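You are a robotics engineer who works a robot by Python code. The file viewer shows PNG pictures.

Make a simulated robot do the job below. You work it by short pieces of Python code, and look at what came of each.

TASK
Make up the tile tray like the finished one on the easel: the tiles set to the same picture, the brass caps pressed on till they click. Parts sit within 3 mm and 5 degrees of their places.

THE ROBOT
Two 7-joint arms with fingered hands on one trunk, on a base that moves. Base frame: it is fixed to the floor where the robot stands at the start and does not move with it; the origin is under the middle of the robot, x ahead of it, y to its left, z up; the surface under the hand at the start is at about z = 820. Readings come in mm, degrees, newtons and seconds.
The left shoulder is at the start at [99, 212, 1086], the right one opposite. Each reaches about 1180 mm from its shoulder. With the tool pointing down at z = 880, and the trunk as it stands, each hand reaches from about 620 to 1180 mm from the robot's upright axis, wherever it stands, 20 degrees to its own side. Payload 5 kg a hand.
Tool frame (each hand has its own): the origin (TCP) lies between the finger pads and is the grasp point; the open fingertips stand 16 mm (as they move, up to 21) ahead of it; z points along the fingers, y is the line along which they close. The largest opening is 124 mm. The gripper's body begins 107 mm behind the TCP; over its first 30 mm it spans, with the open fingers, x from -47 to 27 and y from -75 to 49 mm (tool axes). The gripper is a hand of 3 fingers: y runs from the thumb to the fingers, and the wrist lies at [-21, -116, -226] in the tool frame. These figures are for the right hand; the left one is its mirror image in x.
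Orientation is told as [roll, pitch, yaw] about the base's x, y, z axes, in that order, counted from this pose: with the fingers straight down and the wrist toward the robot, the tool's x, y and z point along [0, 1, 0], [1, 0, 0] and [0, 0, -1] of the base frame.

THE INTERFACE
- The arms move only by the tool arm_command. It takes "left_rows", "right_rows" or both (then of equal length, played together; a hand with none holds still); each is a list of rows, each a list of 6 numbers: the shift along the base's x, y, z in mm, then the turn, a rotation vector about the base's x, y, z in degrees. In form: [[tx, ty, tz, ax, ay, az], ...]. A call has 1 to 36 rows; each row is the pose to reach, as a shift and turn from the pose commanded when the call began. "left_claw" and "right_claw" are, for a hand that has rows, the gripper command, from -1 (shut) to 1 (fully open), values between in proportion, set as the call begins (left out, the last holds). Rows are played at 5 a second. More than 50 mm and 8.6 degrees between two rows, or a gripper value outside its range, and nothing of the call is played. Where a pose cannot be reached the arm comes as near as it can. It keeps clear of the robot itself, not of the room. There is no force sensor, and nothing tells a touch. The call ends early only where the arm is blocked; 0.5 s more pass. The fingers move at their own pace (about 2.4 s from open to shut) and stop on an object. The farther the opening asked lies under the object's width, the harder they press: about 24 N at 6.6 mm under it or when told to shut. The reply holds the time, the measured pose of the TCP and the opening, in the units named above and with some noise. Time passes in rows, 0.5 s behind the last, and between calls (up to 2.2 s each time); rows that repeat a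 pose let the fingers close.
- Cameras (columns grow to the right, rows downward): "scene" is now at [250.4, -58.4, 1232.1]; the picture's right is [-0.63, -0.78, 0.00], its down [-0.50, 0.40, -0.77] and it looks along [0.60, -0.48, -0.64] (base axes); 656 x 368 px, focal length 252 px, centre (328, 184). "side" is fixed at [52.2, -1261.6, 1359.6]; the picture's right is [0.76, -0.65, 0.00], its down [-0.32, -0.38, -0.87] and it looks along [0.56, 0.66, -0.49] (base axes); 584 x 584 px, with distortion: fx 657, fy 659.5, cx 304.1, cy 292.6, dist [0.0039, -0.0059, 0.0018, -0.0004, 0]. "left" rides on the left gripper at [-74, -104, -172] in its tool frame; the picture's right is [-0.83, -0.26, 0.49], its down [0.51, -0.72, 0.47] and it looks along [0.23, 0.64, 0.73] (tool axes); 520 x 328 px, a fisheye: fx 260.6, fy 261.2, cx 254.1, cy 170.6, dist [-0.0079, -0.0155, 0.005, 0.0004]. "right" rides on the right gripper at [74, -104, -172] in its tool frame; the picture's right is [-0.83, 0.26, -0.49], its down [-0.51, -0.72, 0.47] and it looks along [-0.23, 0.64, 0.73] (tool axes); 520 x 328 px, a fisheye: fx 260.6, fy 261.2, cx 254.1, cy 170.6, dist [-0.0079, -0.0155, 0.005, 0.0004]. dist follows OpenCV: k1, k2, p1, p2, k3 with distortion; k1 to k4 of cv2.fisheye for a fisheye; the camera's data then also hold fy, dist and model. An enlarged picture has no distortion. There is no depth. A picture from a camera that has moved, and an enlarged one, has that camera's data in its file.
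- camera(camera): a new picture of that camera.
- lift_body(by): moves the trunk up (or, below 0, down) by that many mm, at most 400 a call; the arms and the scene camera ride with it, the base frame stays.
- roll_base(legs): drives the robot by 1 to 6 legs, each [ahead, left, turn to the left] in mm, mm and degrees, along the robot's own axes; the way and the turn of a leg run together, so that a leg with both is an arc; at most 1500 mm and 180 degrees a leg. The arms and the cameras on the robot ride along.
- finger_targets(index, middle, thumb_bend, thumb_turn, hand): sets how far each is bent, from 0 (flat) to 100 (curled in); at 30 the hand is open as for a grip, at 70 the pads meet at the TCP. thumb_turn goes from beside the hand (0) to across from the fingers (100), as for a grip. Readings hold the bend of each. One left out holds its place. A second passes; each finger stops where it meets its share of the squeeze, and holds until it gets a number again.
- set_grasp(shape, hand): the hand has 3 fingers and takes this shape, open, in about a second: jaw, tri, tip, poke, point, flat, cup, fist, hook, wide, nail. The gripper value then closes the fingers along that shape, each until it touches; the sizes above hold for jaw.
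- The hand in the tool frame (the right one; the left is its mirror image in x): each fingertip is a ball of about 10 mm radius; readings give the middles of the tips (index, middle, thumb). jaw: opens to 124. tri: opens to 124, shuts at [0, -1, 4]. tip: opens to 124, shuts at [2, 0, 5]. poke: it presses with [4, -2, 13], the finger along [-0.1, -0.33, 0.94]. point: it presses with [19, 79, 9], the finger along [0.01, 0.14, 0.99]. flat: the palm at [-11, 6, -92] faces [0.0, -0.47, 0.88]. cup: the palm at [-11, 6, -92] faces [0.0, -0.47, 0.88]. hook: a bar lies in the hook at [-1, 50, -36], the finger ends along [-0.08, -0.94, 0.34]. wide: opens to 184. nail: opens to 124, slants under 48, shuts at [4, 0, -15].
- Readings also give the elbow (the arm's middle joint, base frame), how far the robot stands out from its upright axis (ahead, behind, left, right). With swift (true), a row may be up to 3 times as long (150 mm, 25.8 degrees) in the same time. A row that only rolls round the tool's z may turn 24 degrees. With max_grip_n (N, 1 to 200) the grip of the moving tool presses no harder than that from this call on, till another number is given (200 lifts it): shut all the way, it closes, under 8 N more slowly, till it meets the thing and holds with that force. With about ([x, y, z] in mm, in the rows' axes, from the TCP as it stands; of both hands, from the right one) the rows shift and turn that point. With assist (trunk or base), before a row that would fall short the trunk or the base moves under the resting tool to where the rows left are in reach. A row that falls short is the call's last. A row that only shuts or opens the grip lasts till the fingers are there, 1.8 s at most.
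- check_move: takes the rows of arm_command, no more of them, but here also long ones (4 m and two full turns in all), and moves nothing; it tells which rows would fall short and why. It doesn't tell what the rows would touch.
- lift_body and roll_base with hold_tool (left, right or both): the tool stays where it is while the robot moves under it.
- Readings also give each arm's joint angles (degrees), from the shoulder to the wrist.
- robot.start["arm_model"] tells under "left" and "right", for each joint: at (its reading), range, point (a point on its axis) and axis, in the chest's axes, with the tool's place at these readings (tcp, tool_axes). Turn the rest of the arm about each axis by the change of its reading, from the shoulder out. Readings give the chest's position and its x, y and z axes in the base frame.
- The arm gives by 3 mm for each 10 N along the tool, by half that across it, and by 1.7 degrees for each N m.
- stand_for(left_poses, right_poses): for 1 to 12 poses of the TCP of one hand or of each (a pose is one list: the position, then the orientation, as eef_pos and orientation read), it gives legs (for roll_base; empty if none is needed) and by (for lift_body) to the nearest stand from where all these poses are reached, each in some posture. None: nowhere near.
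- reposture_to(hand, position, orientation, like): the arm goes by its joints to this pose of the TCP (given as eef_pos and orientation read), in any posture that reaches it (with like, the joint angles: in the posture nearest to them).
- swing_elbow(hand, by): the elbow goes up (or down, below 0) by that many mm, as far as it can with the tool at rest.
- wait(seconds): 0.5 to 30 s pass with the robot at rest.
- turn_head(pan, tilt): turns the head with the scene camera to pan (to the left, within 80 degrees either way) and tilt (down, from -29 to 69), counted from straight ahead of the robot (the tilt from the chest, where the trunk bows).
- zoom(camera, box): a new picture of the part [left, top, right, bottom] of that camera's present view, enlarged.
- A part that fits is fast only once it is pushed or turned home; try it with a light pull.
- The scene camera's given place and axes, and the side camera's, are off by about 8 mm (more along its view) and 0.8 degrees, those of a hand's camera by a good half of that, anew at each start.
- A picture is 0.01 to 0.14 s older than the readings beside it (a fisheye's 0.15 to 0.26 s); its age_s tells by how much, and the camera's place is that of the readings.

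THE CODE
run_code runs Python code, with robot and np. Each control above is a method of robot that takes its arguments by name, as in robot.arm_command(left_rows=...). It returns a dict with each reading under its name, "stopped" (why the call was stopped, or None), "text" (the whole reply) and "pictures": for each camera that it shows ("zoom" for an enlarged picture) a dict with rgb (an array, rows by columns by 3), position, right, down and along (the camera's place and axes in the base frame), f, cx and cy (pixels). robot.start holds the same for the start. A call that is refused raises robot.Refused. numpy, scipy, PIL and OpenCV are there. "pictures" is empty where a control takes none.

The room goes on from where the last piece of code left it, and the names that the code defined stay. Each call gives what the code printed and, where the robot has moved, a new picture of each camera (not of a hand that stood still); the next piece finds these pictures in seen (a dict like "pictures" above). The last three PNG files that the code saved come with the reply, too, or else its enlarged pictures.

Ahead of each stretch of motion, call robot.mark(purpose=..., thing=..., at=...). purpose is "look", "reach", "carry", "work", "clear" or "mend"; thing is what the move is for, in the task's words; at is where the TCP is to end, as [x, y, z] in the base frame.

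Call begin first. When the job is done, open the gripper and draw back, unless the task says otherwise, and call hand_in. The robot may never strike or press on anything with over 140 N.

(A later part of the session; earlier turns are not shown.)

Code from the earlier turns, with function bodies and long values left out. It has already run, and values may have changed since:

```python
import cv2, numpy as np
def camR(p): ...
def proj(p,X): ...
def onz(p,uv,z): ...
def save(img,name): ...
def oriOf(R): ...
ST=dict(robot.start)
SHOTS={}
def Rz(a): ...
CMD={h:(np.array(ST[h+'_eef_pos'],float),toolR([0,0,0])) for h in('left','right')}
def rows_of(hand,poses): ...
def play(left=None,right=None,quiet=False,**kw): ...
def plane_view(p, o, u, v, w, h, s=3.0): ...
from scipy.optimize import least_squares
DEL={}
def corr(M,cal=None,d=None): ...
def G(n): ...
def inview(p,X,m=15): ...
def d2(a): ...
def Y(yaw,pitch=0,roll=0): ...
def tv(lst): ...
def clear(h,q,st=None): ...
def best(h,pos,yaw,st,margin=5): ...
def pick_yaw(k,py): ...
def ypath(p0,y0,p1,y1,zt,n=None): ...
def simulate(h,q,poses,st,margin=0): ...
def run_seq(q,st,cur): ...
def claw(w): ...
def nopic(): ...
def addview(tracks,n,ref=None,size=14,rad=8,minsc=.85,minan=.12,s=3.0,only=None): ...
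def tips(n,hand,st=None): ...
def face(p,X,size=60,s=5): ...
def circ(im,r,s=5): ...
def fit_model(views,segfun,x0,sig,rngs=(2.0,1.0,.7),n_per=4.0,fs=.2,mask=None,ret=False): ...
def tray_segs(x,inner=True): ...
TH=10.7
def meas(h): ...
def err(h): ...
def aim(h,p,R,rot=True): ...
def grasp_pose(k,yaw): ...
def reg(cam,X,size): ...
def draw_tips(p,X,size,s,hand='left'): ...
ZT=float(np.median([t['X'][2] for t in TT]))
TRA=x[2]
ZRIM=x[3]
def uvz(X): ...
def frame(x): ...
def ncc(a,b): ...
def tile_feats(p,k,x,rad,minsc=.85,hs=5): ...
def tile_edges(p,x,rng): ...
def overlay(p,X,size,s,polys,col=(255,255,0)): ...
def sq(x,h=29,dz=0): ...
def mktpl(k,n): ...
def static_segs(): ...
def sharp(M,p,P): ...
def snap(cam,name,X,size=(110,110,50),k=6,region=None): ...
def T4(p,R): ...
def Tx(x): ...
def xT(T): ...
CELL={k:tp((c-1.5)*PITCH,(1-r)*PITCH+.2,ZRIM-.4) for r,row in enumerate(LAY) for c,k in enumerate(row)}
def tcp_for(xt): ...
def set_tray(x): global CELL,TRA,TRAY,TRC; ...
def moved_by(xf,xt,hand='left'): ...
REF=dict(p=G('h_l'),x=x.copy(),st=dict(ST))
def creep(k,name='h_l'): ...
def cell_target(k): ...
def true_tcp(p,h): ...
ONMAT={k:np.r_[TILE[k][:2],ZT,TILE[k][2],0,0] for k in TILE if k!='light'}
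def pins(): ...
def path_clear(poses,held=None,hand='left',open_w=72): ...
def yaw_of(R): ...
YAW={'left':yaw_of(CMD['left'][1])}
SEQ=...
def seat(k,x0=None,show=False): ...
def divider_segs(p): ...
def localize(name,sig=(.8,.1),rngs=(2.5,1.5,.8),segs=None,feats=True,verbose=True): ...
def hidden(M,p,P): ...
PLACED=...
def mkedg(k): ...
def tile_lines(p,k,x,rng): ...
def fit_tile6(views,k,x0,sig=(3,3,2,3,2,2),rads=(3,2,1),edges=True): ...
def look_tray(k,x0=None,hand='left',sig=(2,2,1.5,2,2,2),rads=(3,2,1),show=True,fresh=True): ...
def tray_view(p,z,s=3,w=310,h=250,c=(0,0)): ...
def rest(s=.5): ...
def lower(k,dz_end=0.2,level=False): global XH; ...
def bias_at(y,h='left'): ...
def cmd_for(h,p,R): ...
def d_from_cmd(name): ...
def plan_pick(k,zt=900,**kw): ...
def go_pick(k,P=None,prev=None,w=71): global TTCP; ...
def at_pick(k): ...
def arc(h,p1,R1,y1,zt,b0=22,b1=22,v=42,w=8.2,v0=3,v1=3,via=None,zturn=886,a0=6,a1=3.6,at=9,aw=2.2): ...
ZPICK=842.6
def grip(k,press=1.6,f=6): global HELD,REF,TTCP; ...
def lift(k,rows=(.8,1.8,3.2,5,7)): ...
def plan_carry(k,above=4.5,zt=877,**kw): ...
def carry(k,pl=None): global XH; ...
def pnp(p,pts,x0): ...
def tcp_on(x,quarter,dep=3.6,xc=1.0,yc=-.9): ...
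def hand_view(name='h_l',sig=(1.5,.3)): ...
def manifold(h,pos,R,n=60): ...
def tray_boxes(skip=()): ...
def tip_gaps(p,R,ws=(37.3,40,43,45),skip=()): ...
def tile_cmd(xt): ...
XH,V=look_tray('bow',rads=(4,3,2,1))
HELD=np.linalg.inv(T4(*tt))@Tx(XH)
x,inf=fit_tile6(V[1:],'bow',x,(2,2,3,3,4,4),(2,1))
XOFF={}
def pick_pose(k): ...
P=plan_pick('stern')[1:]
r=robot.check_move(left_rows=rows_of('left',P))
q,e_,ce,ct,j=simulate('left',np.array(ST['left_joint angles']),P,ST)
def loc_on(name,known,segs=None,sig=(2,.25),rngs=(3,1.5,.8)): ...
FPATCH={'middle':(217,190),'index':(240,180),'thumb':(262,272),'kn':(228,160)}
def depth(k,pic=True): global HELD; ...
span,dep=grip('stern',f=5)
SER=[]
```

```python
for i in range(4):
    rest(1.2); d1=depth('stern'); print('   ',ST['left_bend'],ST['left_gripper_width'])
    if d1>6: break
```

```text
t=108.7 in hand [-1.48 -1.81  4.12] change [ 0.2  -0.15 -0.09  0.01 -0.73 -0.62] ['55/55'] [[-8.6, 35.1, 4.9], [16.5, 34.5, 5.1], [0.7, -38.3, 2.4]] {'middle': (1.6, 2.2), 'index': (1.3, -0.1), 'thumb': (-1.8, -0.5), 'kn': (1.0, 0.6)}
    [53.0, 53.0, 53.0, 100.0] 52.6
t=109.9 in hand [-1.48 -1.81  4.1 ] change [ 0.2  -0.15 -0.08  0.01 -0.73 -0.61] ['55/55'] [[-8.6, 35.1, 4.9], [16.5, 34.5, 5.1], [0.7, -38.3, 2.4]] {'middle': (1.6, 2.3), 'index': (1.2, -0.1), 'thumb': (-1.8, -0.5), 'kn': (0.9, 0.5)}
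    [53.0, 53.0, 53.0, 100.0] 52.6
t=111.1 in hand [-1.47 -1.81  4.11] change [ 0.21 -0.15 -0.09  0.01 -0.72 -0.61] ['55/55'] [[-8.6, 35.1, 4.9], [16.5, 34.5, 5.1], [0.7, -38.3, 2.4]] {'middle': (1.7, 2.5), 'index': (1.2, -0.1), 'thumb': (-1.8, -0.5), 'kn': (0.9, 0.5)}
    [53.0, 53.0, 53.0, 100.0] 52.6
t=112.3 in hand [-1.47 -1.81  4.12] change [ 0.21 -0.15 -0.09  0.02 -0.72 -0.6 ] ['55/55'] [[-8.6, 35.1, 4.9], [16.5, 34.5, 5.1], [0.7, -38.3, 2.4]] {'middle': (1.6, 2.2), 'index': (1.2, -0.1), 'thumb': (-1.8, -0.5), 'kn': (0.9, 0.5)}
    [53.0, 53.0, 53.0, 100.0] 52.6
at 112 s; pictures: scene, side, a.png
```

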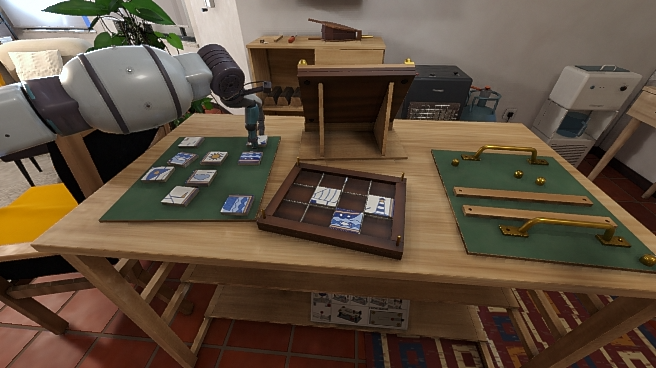

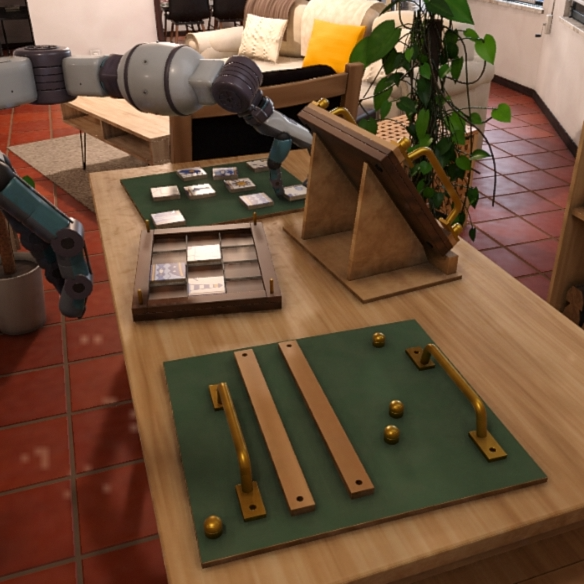

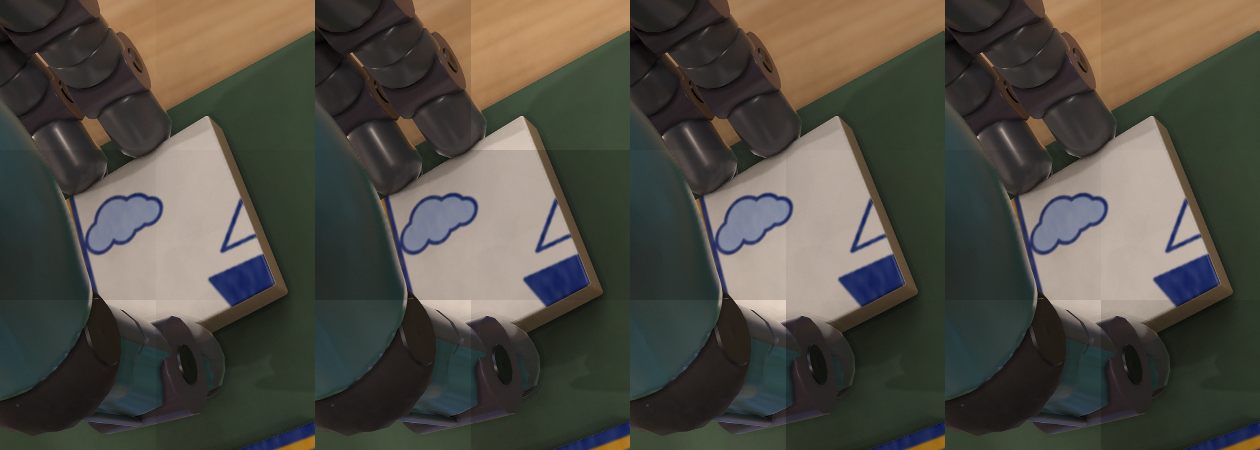

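```python
pl=plan_carry('stern',above=3.5,via=[690,-215],zt=874)
carry('stern',pl)
```

```text
stern 20 rows, to yaw -31.1 pins 30.5 sim (array([120.34,  66.07, -83.64, 129.18,  53.52, -78.78,  69.89]), 0.2, 47, 189, 5)
t=116.5 left pos [619.8, -291.7, 866.2] ori [0.9, -0.7, -31.2] w 52.5 | err [-0.6 -0.3  0.7] [ 0.2 -0.  -0.1] q [120, 66, -83, 129, 54, -79, 70]
t=117.0 in hand [-1.49 -1.74  4.46] change [ 0.27 -0.17 -0.43 -0.03 -0.67 -0.52] ['55/55'] [[-8.6, 35.1, 4.9], [16.5, 34.5, 5.1], [0.7, -38.3, 2.4]] {'middle': (2.6, -5.1), 'index': (23.3, -21.1), 'thumb': (-2.8, -4.4), 'kn': (4.5, -1.3)}
  h_l d [ 0.84  1.34  0.29 -0.03 -0.12  0.15] rim [52 78 11 35 14 66 18 44] div 34 of 102 feats 61
expected [-0.89 -0.86 13.25] -0.08 [0.05 0.27]
  hand camera off u,v,z [-0.95 -0.75 13.07] yaw -0.07 tilt [0.03 0.16] ['55/55'] [[14, 8, 0, 0]]
  head+side off u,v,z [-0.94 -0.7  12.92] yaw -0.17 tilt [ 0.23 -0.14] ['38/39', '0/0'] [[12, 10, 1, 4], [14, 0, 14, 0]]
stern off u,v,z [-0.98 -0.66 12.9 ] yaw -0.13 tilt [ 0.21 -0.07] ['55/55', '39/39', '0/0'] [[14, 8, 0, 0], [12, 9, 0, 4], [14, 0, 14, 0]]
true-cmd [ 0.41  0.58 -1.56]
at 117 s; pictures: scene, left, side, a.png
```

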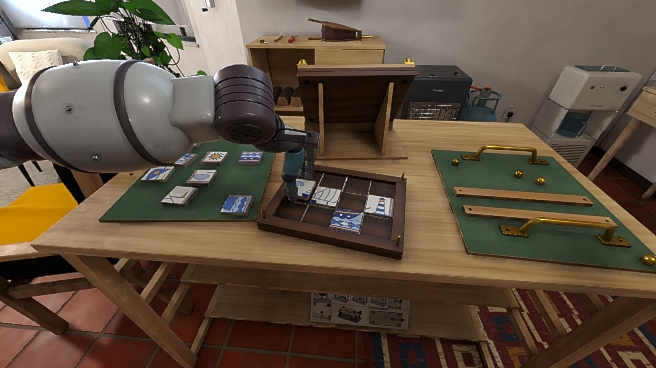

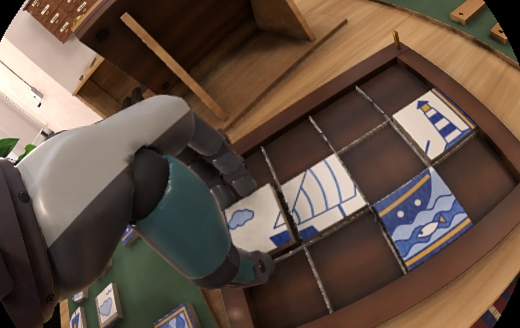

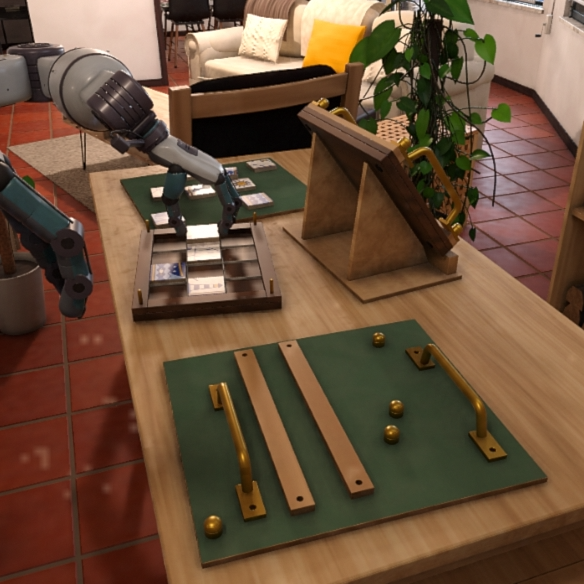

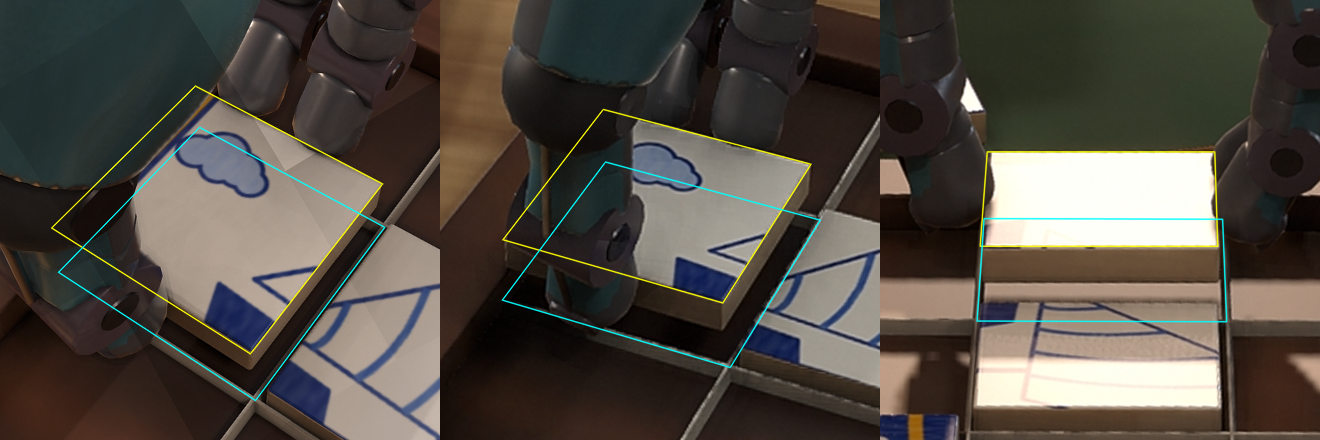

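```python
lower('stern')
e=uvz(XH[:3])-uvz(CELL['stern'])
P=plan_pick('birds',zt=895); r=robot.check_move(left_rows=rows_of('left',P)); print(r['text'])
if abs(e[2])<1.6 and np.abs(XH[4:]).max()<1.5 and 'every row is in reach' in r['text'] and path_clear(P)>5: go_pick('birds',P,prev='stern',w=68)
```

```text
t=118.4 left pos [620.9, -293.7, 853.2] ori [0.9, -0.7, -31.2] w 52.5 | err [ 0.3 -1.4  0.4] [ 0.2 -0.  -0.2] q [119, 66, -84, 129, 52, -78, 70]
[[-8.6, 35.1, 4.9], [16.5, 34.5, 5.1], [0.7, -38.3, 2.4]]
  h_l d [ 0.04  0.46 -0.09  0.07 -0.08  0.23] rim [51 77 11 32 14 67  9 43] div 30 of 106 feats 62
expected [-0.18  0.53  1.59] -0.08 [0.1  0.27]
  hand camera off u,v,z [-0.26  0.48  1.48] yaw -0.11 tilt [0.13 0.1 ] ['55/55'] [[14, 8, 0, 0]]
  head+side off u,v,z [-0.25  0.2   1.65] yaw 0.04 tilt [0.19 0.27] ['39/39', '0/0'] [[12, 9, 1, 3], [14, 8, 7, 1]]
stern off u,v,z [-0.33  0.58  1.26] yaw -0.2 tilt [ 0.34 -0.27] ['55/55', '39/39', '0/0'] [[14, 8, 0, 0], [12, 10, 1, 2], [14, 1, 14, 0]]
true-cmd [ 1.01  0.19 -0.51]
birds 22 rows, pins 26.6 sim (array([117.88,  77.73, -82.57,  83.7 ,  70.07, -56.51,  31.4 ]), 0.3, 80, 186, 5)
every row is in reach
left fingertips at the last pose, as now bent (base frame): [[998.0, -24.0, 840.0], [1004.0, 0.0, 840.0], [929.0, 4.0, 842.0]]
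t=124.7 left pos [965.9, -7.1, 845.3] ori [0.1, 0.0, -15.5] w 67.6 | err [-0.3 -1.5  1.5] [ 0.1 -0.   0. ] q [118, 78, -82, 84, 70, -57, 31]
tray moved [ 0.03 -0.07 -0.04 -0.07] 841 / 906
stern lies off u,v,z [-0.67  0.65  0.08] yaw -0.14 tilt [-0.01 -0.32] ['81/81', '0/0'] [[12, 14, 14, 12], [14, 12, 14, 3]]
  p_l d [ 0.95  0.29  0.11  0.08 -0.15 -0.02] {'birds': 75, 'fishc': 52, 'sun': 110, 'hull': 10}
true tcp - wanted [-0.09 -0.28  0.18] ori [  0.1  -0.1 -15.5] true - cmd [ 0.33 -0.57 -1.  ] [[-9.0, 44.2, 5.6], [15.4, 43.5, 5.3], [1.2, -46.6, 3.2]]
at 125 s; pictures: scene, left, side, a.png
```

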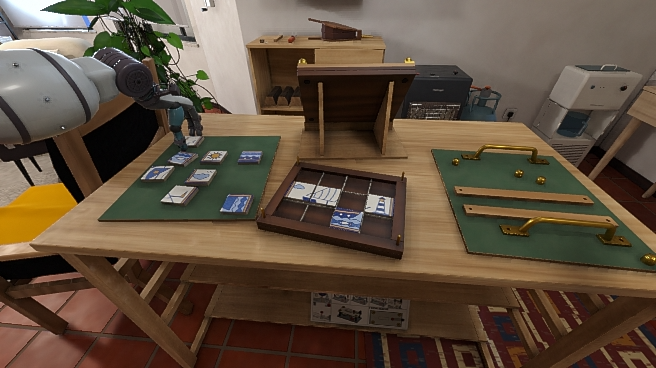

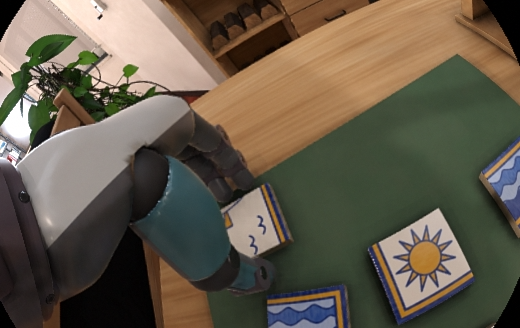

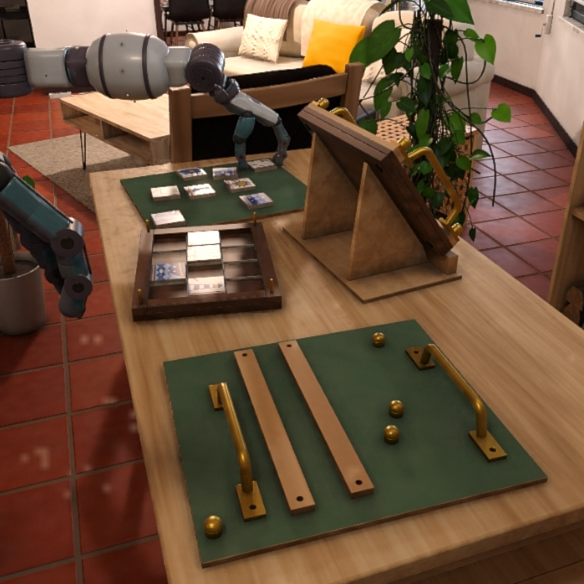

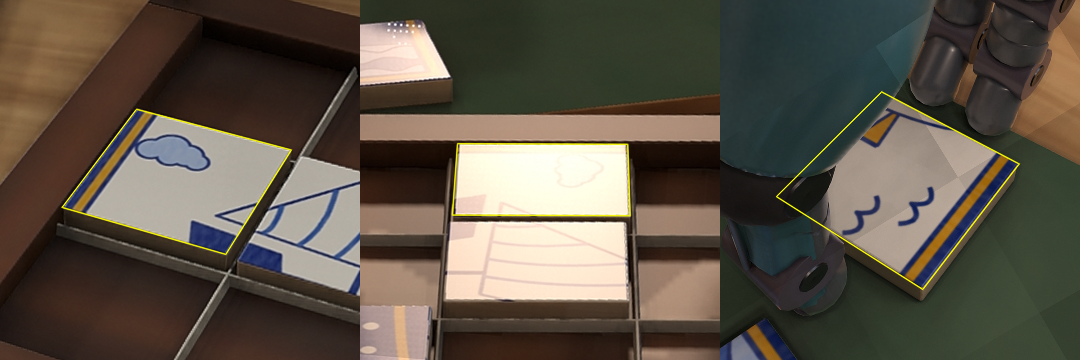

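```python
def take(k,press=1.6):
    global SER
    t0=ST['t']; span,dep=grip(k,press=press,f=5); SER=[]
    if not(72.5<span<76.2 and dep<4.7): print('grip not good'); return False
    d1=lift(k,rows=(.8,1.8,3.2,4.6,6))
    if d1>5.2: print('slipped'); return False
    rest(max(.5,t0+5.9-ST['t'])); d1=depth(k)
    return d1<4.9
ok=take('birds'); print(ok)
if ok: pl=plan_carry('birds',above=4,via=[660,-215],zt=874)
```

```text
t=126.9 left pos [966.1, -6.9, 845.4] ori [0.0, 0.1, -15.5] w 52.8 | err [-0.1 -1.3  2.8] [0.  0.1 0. ] q [118, 78, -82, 84, 70, -57, 31]
  p_l d [-0.25 -0.55 -0.1  -0.   -0.03 -0.09] {'fishc': 48, 'sun': 110, 'hull': 10}
true-cmd [ 0.79 -0.49 -0.25] tile shift [-1.22  0.43 -0.02  0.18] ['73/73'] tips [[-8.8, 34.7, 4.7], [14.8, 36.5, 5.7], [-0.2, -39.1, 4.0]] span 74.7 in hand [-0.53 -1.53  3.87]
t=128.3 in hand [-0.41 -1.12  4.59] change [ 0.43  0.   -0.72  0.04  0.23  0.17] ['72/72'] [[-8.8, 34.7, 4.7], [14.8, 36.5, 5.7], [-0.2, -39.1, 4.0]] {'middle': (0.1, 0.0), 'index': (0.3, -0.5), 'thumb': (-0.5, -1.4), 'kn': (0.6, -0.4)}
t=131.1 in hand [-0.43 -1.12  4.54] change [ 0.42 -0.02 -0.68  0.03  0.24  0.17] ['72/72'] [[-8.8, 34.7, 4.7], [14.8, 36.5, 5.7], [-0.2, -39.1, 4.0]] {'middle': (0.1, -0.3), 'index': (0.3, -0.8), 'thumb': (-0.5, -1.6), 'kn': (1.0, -0.9)}
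True
birds 26 rows, to yaw 59.2 pins 39.9 sim (array([ 137.78,   27.52, -104.88,   96.69,   87.43, -114.67,  159.89]), 0.2, 86, 186, 10)
at 131 s; pictures: scene, left, side, a.png
```

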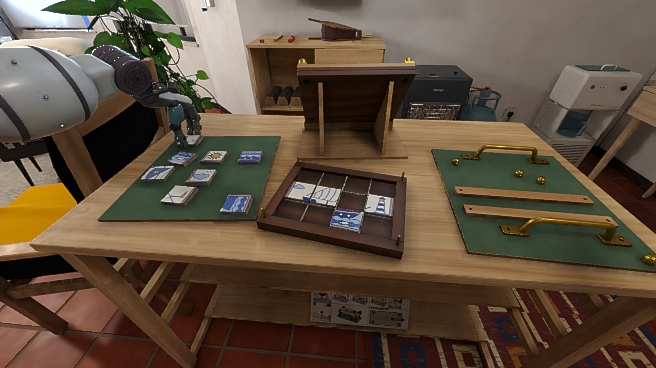

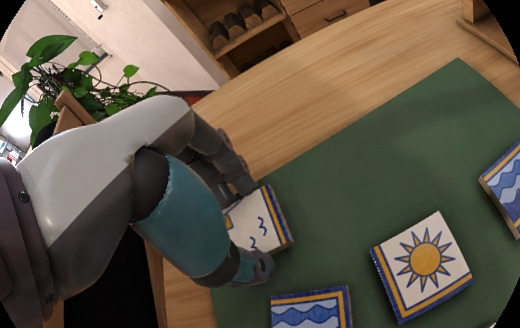

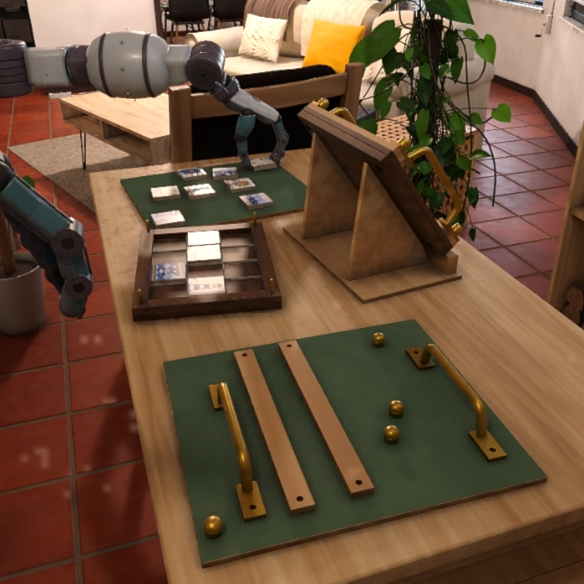

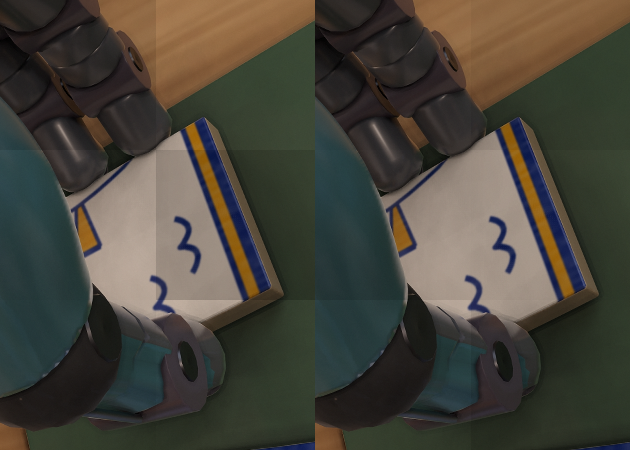

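```python
carry('birds',pl)
```

```text
t=136.6 left pos [609.8, -426.5, 867.8] ori [0.6, -0.1, 59.0] w 43.8 | err [-0.3 -0.6  1.2] [ 0.3  0.2 -0.2] q [147, 24, -118, 96, 95, -105, 159]
t=137.1 in hand [-0.45 -1.55  3.1 ] change [ 0.    0.08  0.77  1.15  1.64 -0.6 ] ['1/1'] [[-9.5, 31.8, 5.2], [15.2, 32.6, 4.0], [0.0, -32.8, 3.9]] {'middle': None, 'index': (3.5, 15.4), 'thumb': None, 'kn': (6.0, 11.0)}
LOST
at 137 s; pictures: scene, left, side, a.png
```

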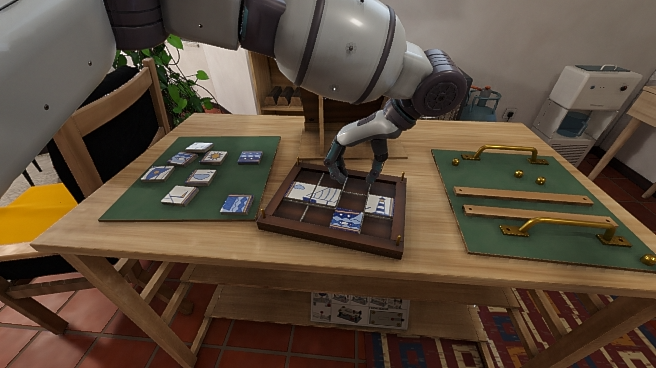

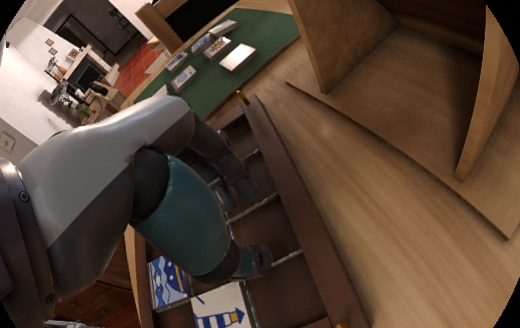

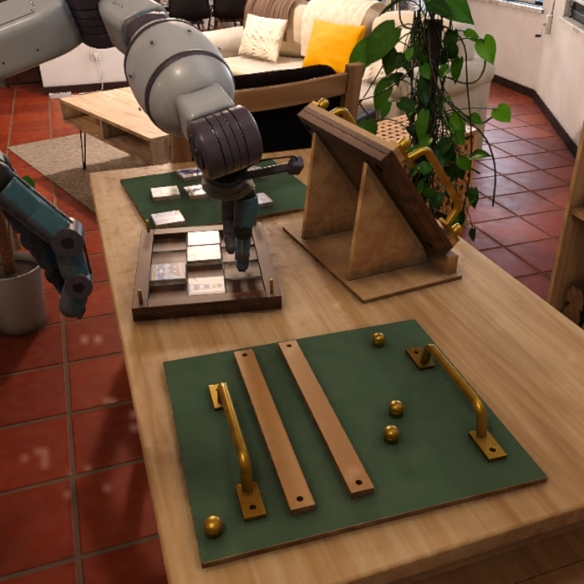

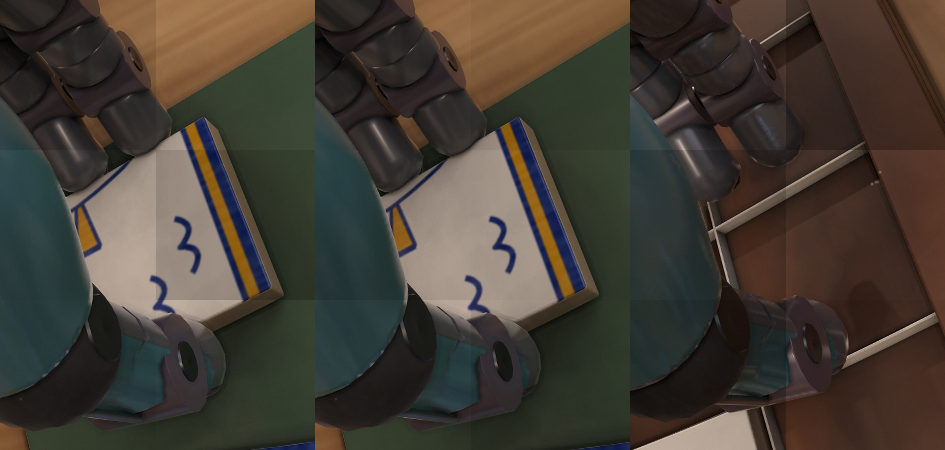

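```python
X=np.array([800,-60,838.]); V=[snap('scene','t_sc',X,(440,360,30)),snap('side','t_sd',X,(440,360,30))]
ims=[plane_view(p,[870,-40,ZT],[0,-1,0],[1,0,0],240,240,3).copy() for p in V]
for im in ims:
    for k,x in ONMAT.items():
        q=np.array([[(120-(c[1]+40))*3,(120-(c[0]-870))*3] for c in sq(x)]); cv2.polylines(im,[q.round().astype(np.int32)],True,(255,255,0),1)
save(np.vstack([np.hstack(ims),np.hstack([face(p,[880,-50,840],180,4)[180:540] for p in V])]),'a.png')
```

```text
at 137 s; pictures: a.png
```

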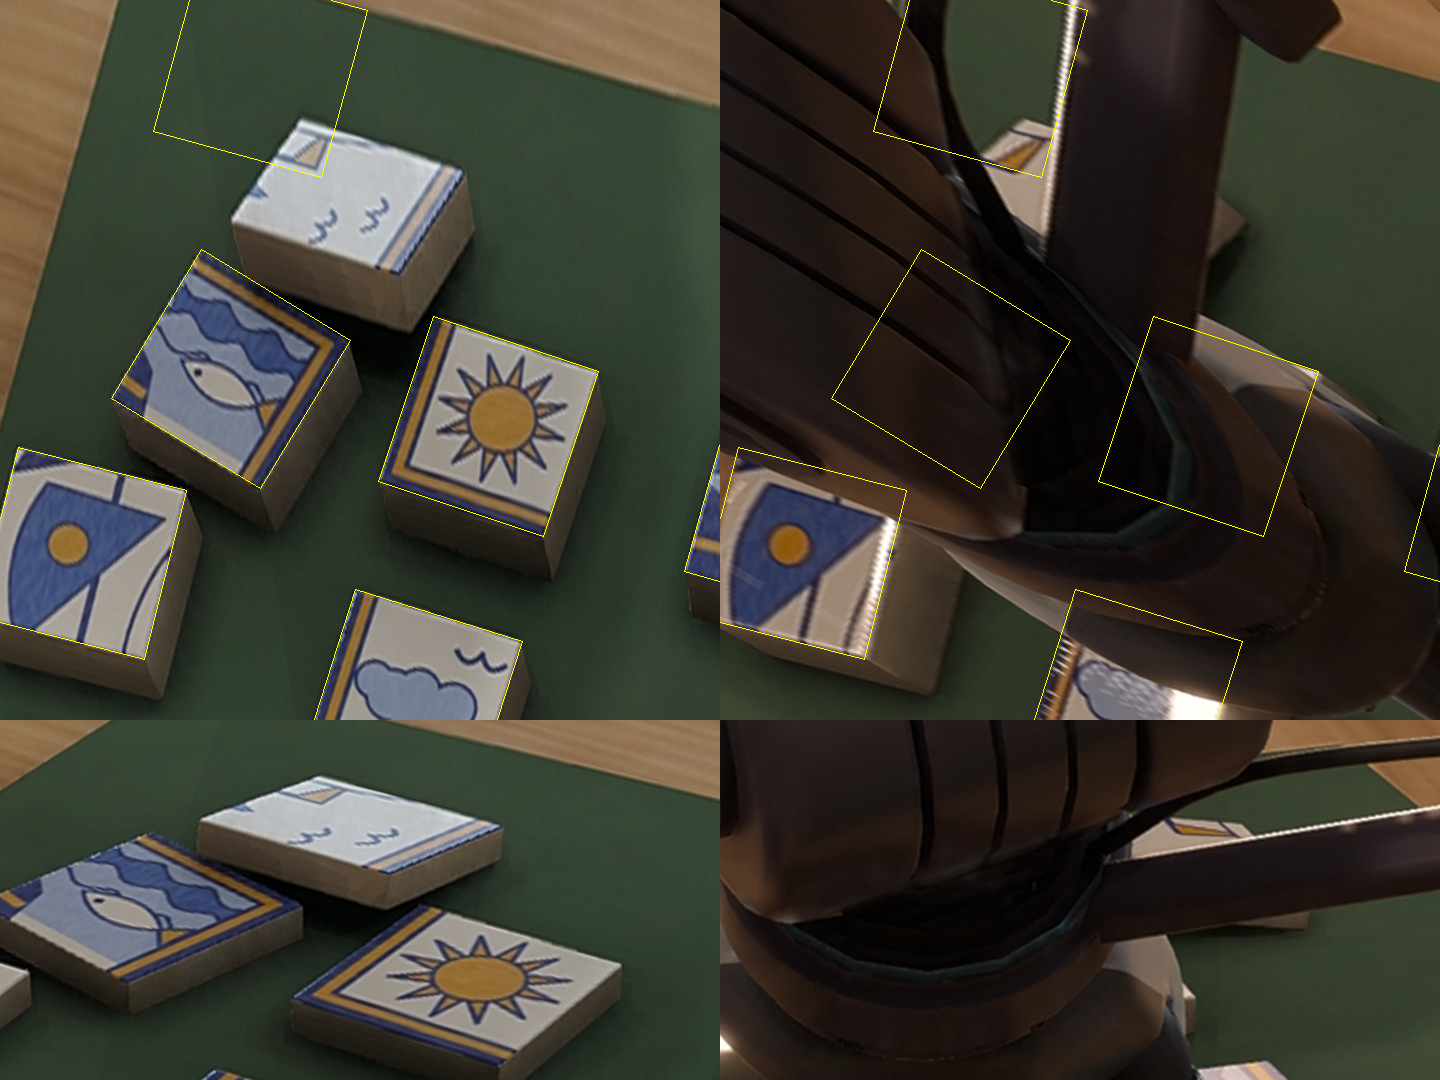

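```python
pts=[np.array([870+120-r_/3,-40+120-c/3,ZT]) for c,r_ in((465,169),(398,276),(232,218),(300,118))]
x0=pnp(V[0],pts,[915,-33,843.5,-108,0,0]); print(x0)
x0[:3]=onz(V[0],proj(V[0],x0[:3]),843.6)[0]
xb,inf=fit_tile6(V[:1],'birds',x0,sig=(3,3,.3,3,4,4),rads=(3,3,2,1)); print(xb,inf)
print([c.round(1).tolist() for c in sq(xb,dz=-TH)])
save(np.hstack([overlay(p,xb[:3],110,4,[sq(xb)]) for p in V]),'a.png')
```

```text
[ 920.06  -37.74  841.14 -107.73   -0.17  -10.12]
[ 914.93  -39.26  843.56 -107.82    0.19  -10.43] {'nf': ['77/77'], 'ne': [[10, 0, 13, 14]], 'sd': array([0.57, 0.16, 0.29, 0.19, 0.08, 0.09])}
[[877.1, -57.6, 838.4], [894.8, -2.4, 838.2], [949.1, -19.8, 827.7], [931.4, -75.0, 827.9]]
at 137 s; pictures: a.png
```

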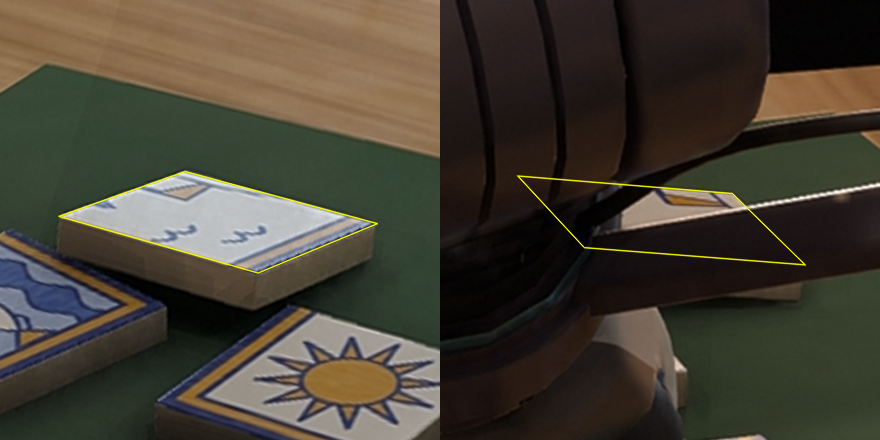

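```python
ONMAT['birds']=xb.copy(); SEQ['birds']=(-108,0)
g=tcp_on(xb,0,dep=1.8,xc=1.5); y=yaw_of(g[1]); w=bias_at(y)[1]; c=cmd_for('left',g[0]+Rz(y)@np.r_[w[2:],0]+[0,0,.5],g[1])
P=arc('left',*c,y,895,zturn=880,b0=14,b1=16,via=[700,-250]); print(len(P),path_clear(P),simulate('left',np.array(ST['left_joint angles']),P,ST),oriOf(g[1]))
r=robot.check_move(left_rows=rows_of('left',P)); print(r['text'])
nopic()
```

```text
30 10.9 (array([ 136.  ,   57.66, -116.7 ,   44.03,  144.41,  -90.56,  -87.85]), 0.3, 69, 194, 18) [ -10.43   -0.18 -107.8 ]
every row is in reach
left fingertips at the last pose, as now bent (base frame): [[894.0, -66.0, 844.0], [916.0, -73.0, 841.0], [922.0, -7.0, 844.0]]
at 137 s; pictures: scene, side, n.png
```

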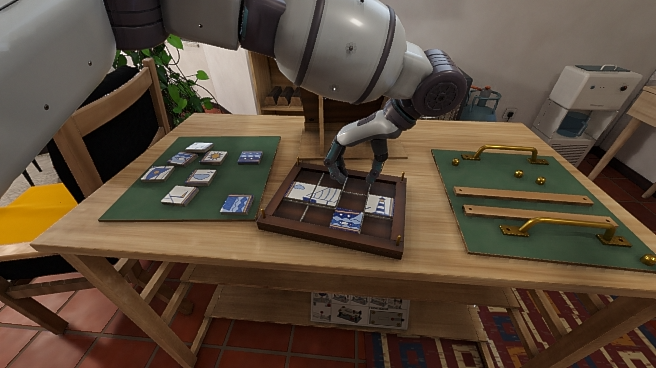

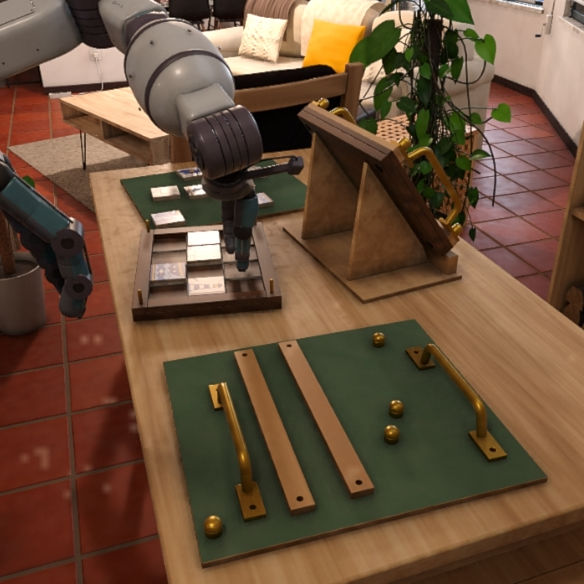

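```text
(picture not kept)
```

```python
robot.mark(purpose='mend',thing='birds tile',at=g[0].round().tolist())
play(left=P,left_claw=claw(67)); YAW['left']=y; rest()
def in_hand_now(k,x0,sig=(2,2,.3,2,1,1)):
    snap('left','p_l',None,region=[200,20,500,328]); pv=loc_on('p_l',{a:b for a,b in ONMAT.items() if a!=k}); tpos,tR=true_tcp(pv,'left')
    x,inf=fit_tile6([pv],k,x0,sig=sig,rads=(3,3,2,1)); H=np.linalg.inv(T4(tpos,tR))@Tx(x)
    print('tile moved',(x-x0).round(2),inf['nf'],'in hand',H[:3,3].round(2),'tilt in hand',np.degrees(np.arcsin(H[:2,2])).round(1),'true-cmd',(tpos-CMD['left'][0]).round(2),ST['left_fingertips'])
    return pv,x,H
pv,x,H=in_hand_now('birds',xb)
save(overlay(pv,x[:3],120,4,[sq(x)]),'a.png')
```

```text
t=143.3 left pos [913.4, -38.4, 848.0] ori [-10.5, -0.3, -107.7] w 65.0 | err [ 0.8 -0.4  1.2] [-0.1  0.1  0.1] q [131, 59, -105, 44, 137, -93, -85]
  p_l d [ 1.09 -0.8  -0.88 -0.04 -0.05 -0.13] {'fishc': 110, 'sun': 110, 'hull': 110, 'bluesail': 89, 'cloud': 54}
tile moved [ 0.52  0.03 -0.12 -0.13 -0.19 -0.27] ['55/56'] in hand [2.26 0.18 3.02] tilt in hand [0.2 0.2] true-cmd [ 1.28 -0.51  0.  ] [[-9.6, 42.7, 4.3], [15.0, 43.8, 4.8], [0.1, -44.2, 4.0]]
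at 144 s; pictures: scene, left, side, a.png
```

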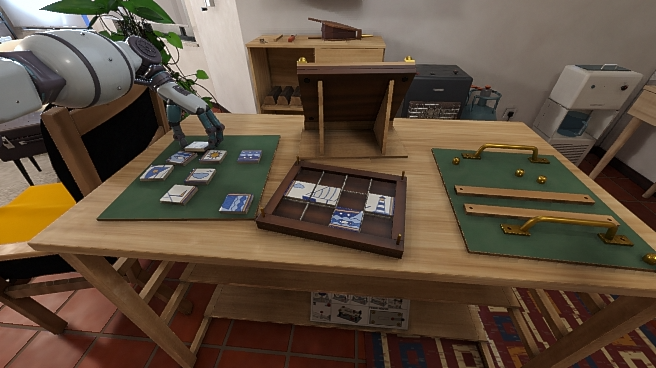

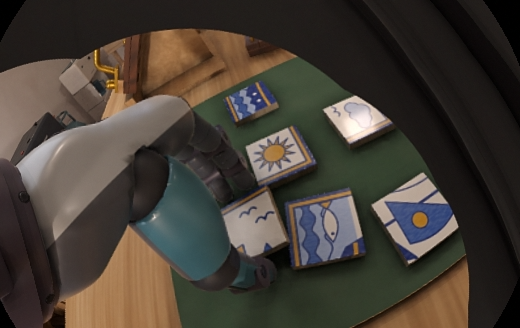

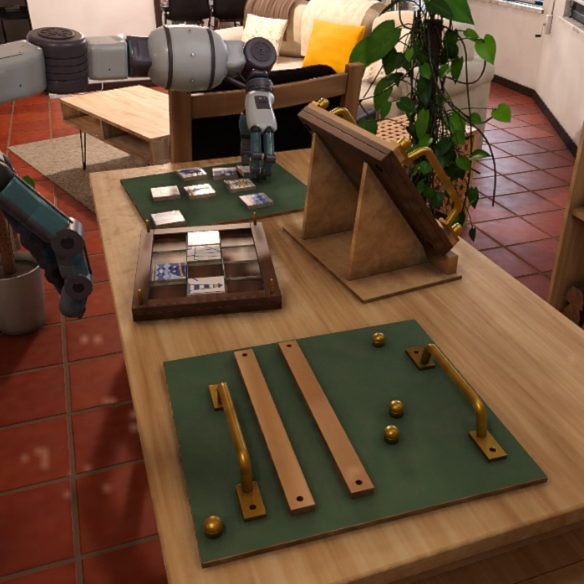

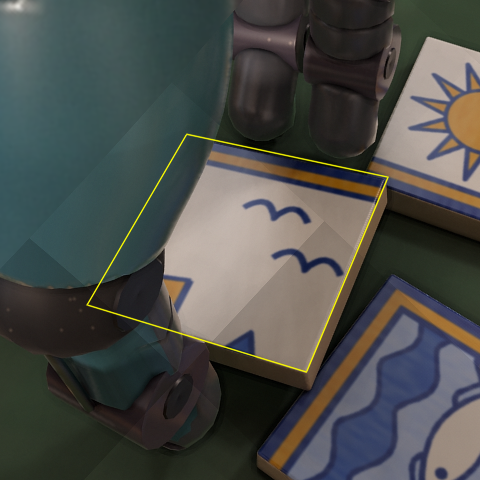

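```python
p,R=CMD['left']; a=(p+R[:,2]*1.5,R); robot.mark(purpose='mend',thing='birds tile',at=g[0].round().tolist())
play(left=[a]*4,left_claw=claw(44),max_grip_n=5)
pv,x,HELD=in_hand_now('birds',x,sig=(2,2,.5,2,2,2)); REF=dict(p=pv,x=x.copy(),st=dict(ST)); SER=[]
d1=lift('birds',rows=(1,2.5,4.5,7,10))
```

```text
t=144.9 left pos [912.6, -39.1, 846.7] ori [-10.5, -0.3, -107.7] w 55.0 | err [ 0.2 -1.2  1.4] [-0.1  0.1  0.1] q [131, 59, -105, 44, 137, -93, -85]
  p_l d [ 0.86 -0.86 -1.25  0.02 -0.1  -0.11] {'fishc': 110, 'sun': 109, 'hull': 110, 'bluesail': 89, 'cloud': 68}
tile moved [ 0.09 -0.22 -0.25 -0.09  0.08 -0.28] ['54/55'] in hand [2.33 0.26 2.34] tilt in hand [0.5 0.3] true-cmd [ 1.48 -0.67  0.57] [[-9.2, 35.9, 5.5], [15.0, 37.3, 5.4], [0.0, -38.7, 3.7]]
t=146.3 in hand [2.42 0.38 2.87] change [-0.05 -0.11 -0.54 -0.02  0.83  1.35] ['51/52'] [[-9.2, 35.9, 5.5], [14.9, 36.3, 4.8], [-0.4, -39.0, 3.5]] {'middle': (15.3, -9.0), 'index': (2.5, 3.3), 'thumb': (-0.6, -5.1), 'kn': (2.0, 3.4)}
at 146 s; pictures: scene, left, side, a.png
```

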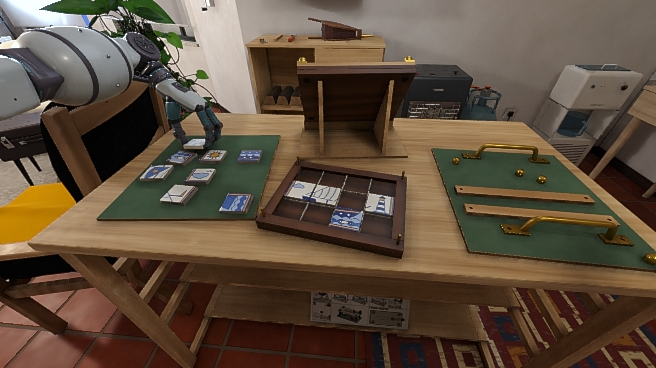

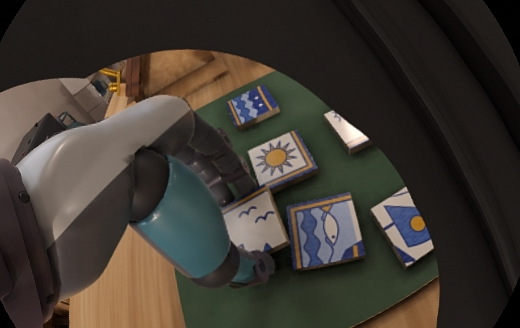

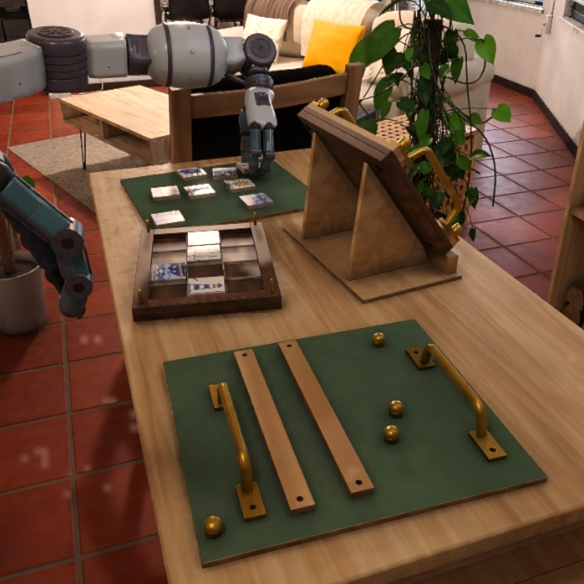

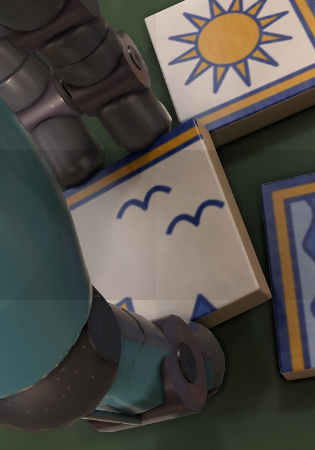

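```python
pl=plan_carry('birds',above=4.5,via=[660,-225],zt=875,zturn=868)
carry('birds',pl)
```

```text
birds 25 rows, to yaw -30.3 pins 21.6 sim (array([ 143.88,   46.02, -110.22,  118.  ,   60.34,  -70.29,   84.94]), 0.2, 79, 201, 15)
t=151.6 left pos [607.3, -430.6, 865.4] ori [-0.6, 0.6, -30.5] w 53.9 | err [ 0.3 -0.  -0.1] [ 0.2 -0.1 -0.2] q [143, 46, -110, 118, 60, -70, 85]
t=152.1 in hand [2.29 0.32 2.7 ] change [-0.12 -0.03 -0.35  0.04 -0.03  0.76] ['56/57'] [[-9.2, 35.9, 5.5], [15.2, 37.1, 5.2], [1.0, -38.0, 2.9]] {'middle': None, 'index': (-3.1, 0.7), 'thumb': (-0.5, -5.9), 'kn': (4.7, -3.2)}
  h_l d [ 0.23  1.26  0.59  0.12 -0.19  0.07] rim [68 30  0  0 24 38  0  0] div 24 of 24 feats 23
expected [-0.86  0.22 15.15] 0.12 [-0.67 -0.44]
  hand camera off u,v,z [-0.84  0.23 15.1 ] yaw 0.01 tilt [-0.66 -0.69] ['56/57'] [[14, 0, 0, 1]]
  head+side off u,v,z [-0.59  0.19 15.61] yaw 0.01 tilt [-0.69 -0.46] ['40/47', '65/81'] [[12, 1, 14, 8], [14, 1, 14, 6]]
birds off u,v,z [-0.7   0.14 15.49] yaw 0.06 tilt [-0.92 -0.41] ['57/57', '17/47', '74/81'] [[13, 0, 0, 0], [11, 5, 14, 8], [11, 1, 14, 5]]
true-cmd [ 1.25  0.6  -1.35]
at 152 s; pictures: scene, left, side, a.png
```

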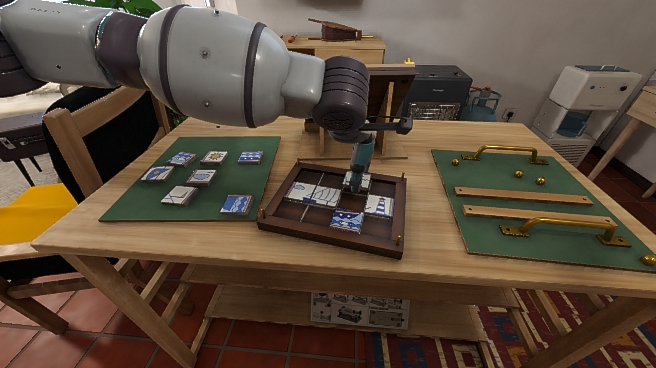

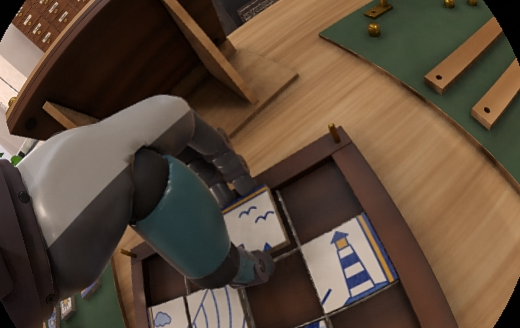

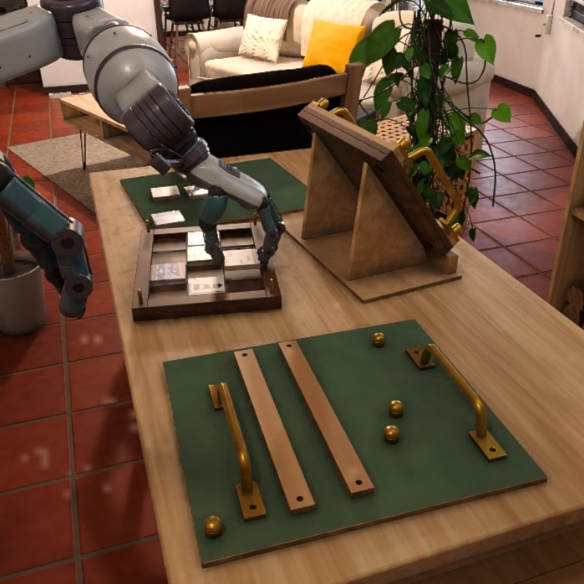

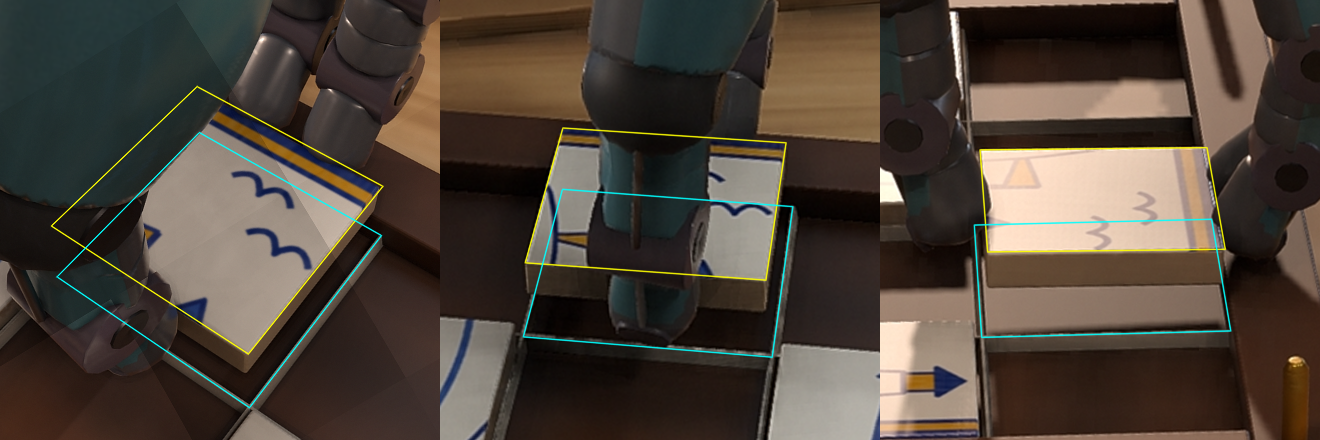

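```python
def release_dz(): return ZRIM+14.7-HELD[2,3]+.5-(ZRIM-.4)
lower('birds',dz_end=release_dz()+.3)
```

```text
t=152.7 left pos [608.2, -432.3, 864.7] ori [-0.5, 0.7, -30.4] w 53.8 | err [ 1.4 -1.   1.5] [ 0.3 -0.  -0.1] q [143, 46, -110, 118, 60, -70, 85]
[[-9.2, 35.9, 5.5], [15.2, 37.1, 5.2], [1.0, -38.0, 2.9]]
  h_l d [ 1.33 -0.33  0.15  0.09 -0.3   0.13] rim [67 30  0  0 22 38  0  0] div 24 of 24 feats 24
expected [ 1.09  0.99 13.54] 0.08 [-0.65 -0.31]
  hand camera off u,v,z [ 1.11  1.02 13.49] yaw -0.03 tilt [-0.64 -0.55] ['56/57'] [[14, 0, 0, 1]]
  head+side off u,v,z [ 1.36  0.87 13.75] yaw 0.06 tilt [-0.74 -0.48] ['37/47', '70/83'] [[8, 1, 11, 8], [14, 0, 14, 6]]
birds off u,v,z [ 1.24  0.87 13.72] yaw 0.04 tilt [-0.71 -0.52] ['57/57', '28/47', '68/83'] [[13, 0, 0, 2], [11, 2, 14, 8], [14, 0, 14, 6]]
true-cmd [ 1.14 -0.79 -0.67]
at 153 s; pictures: scene, side, a.png
```

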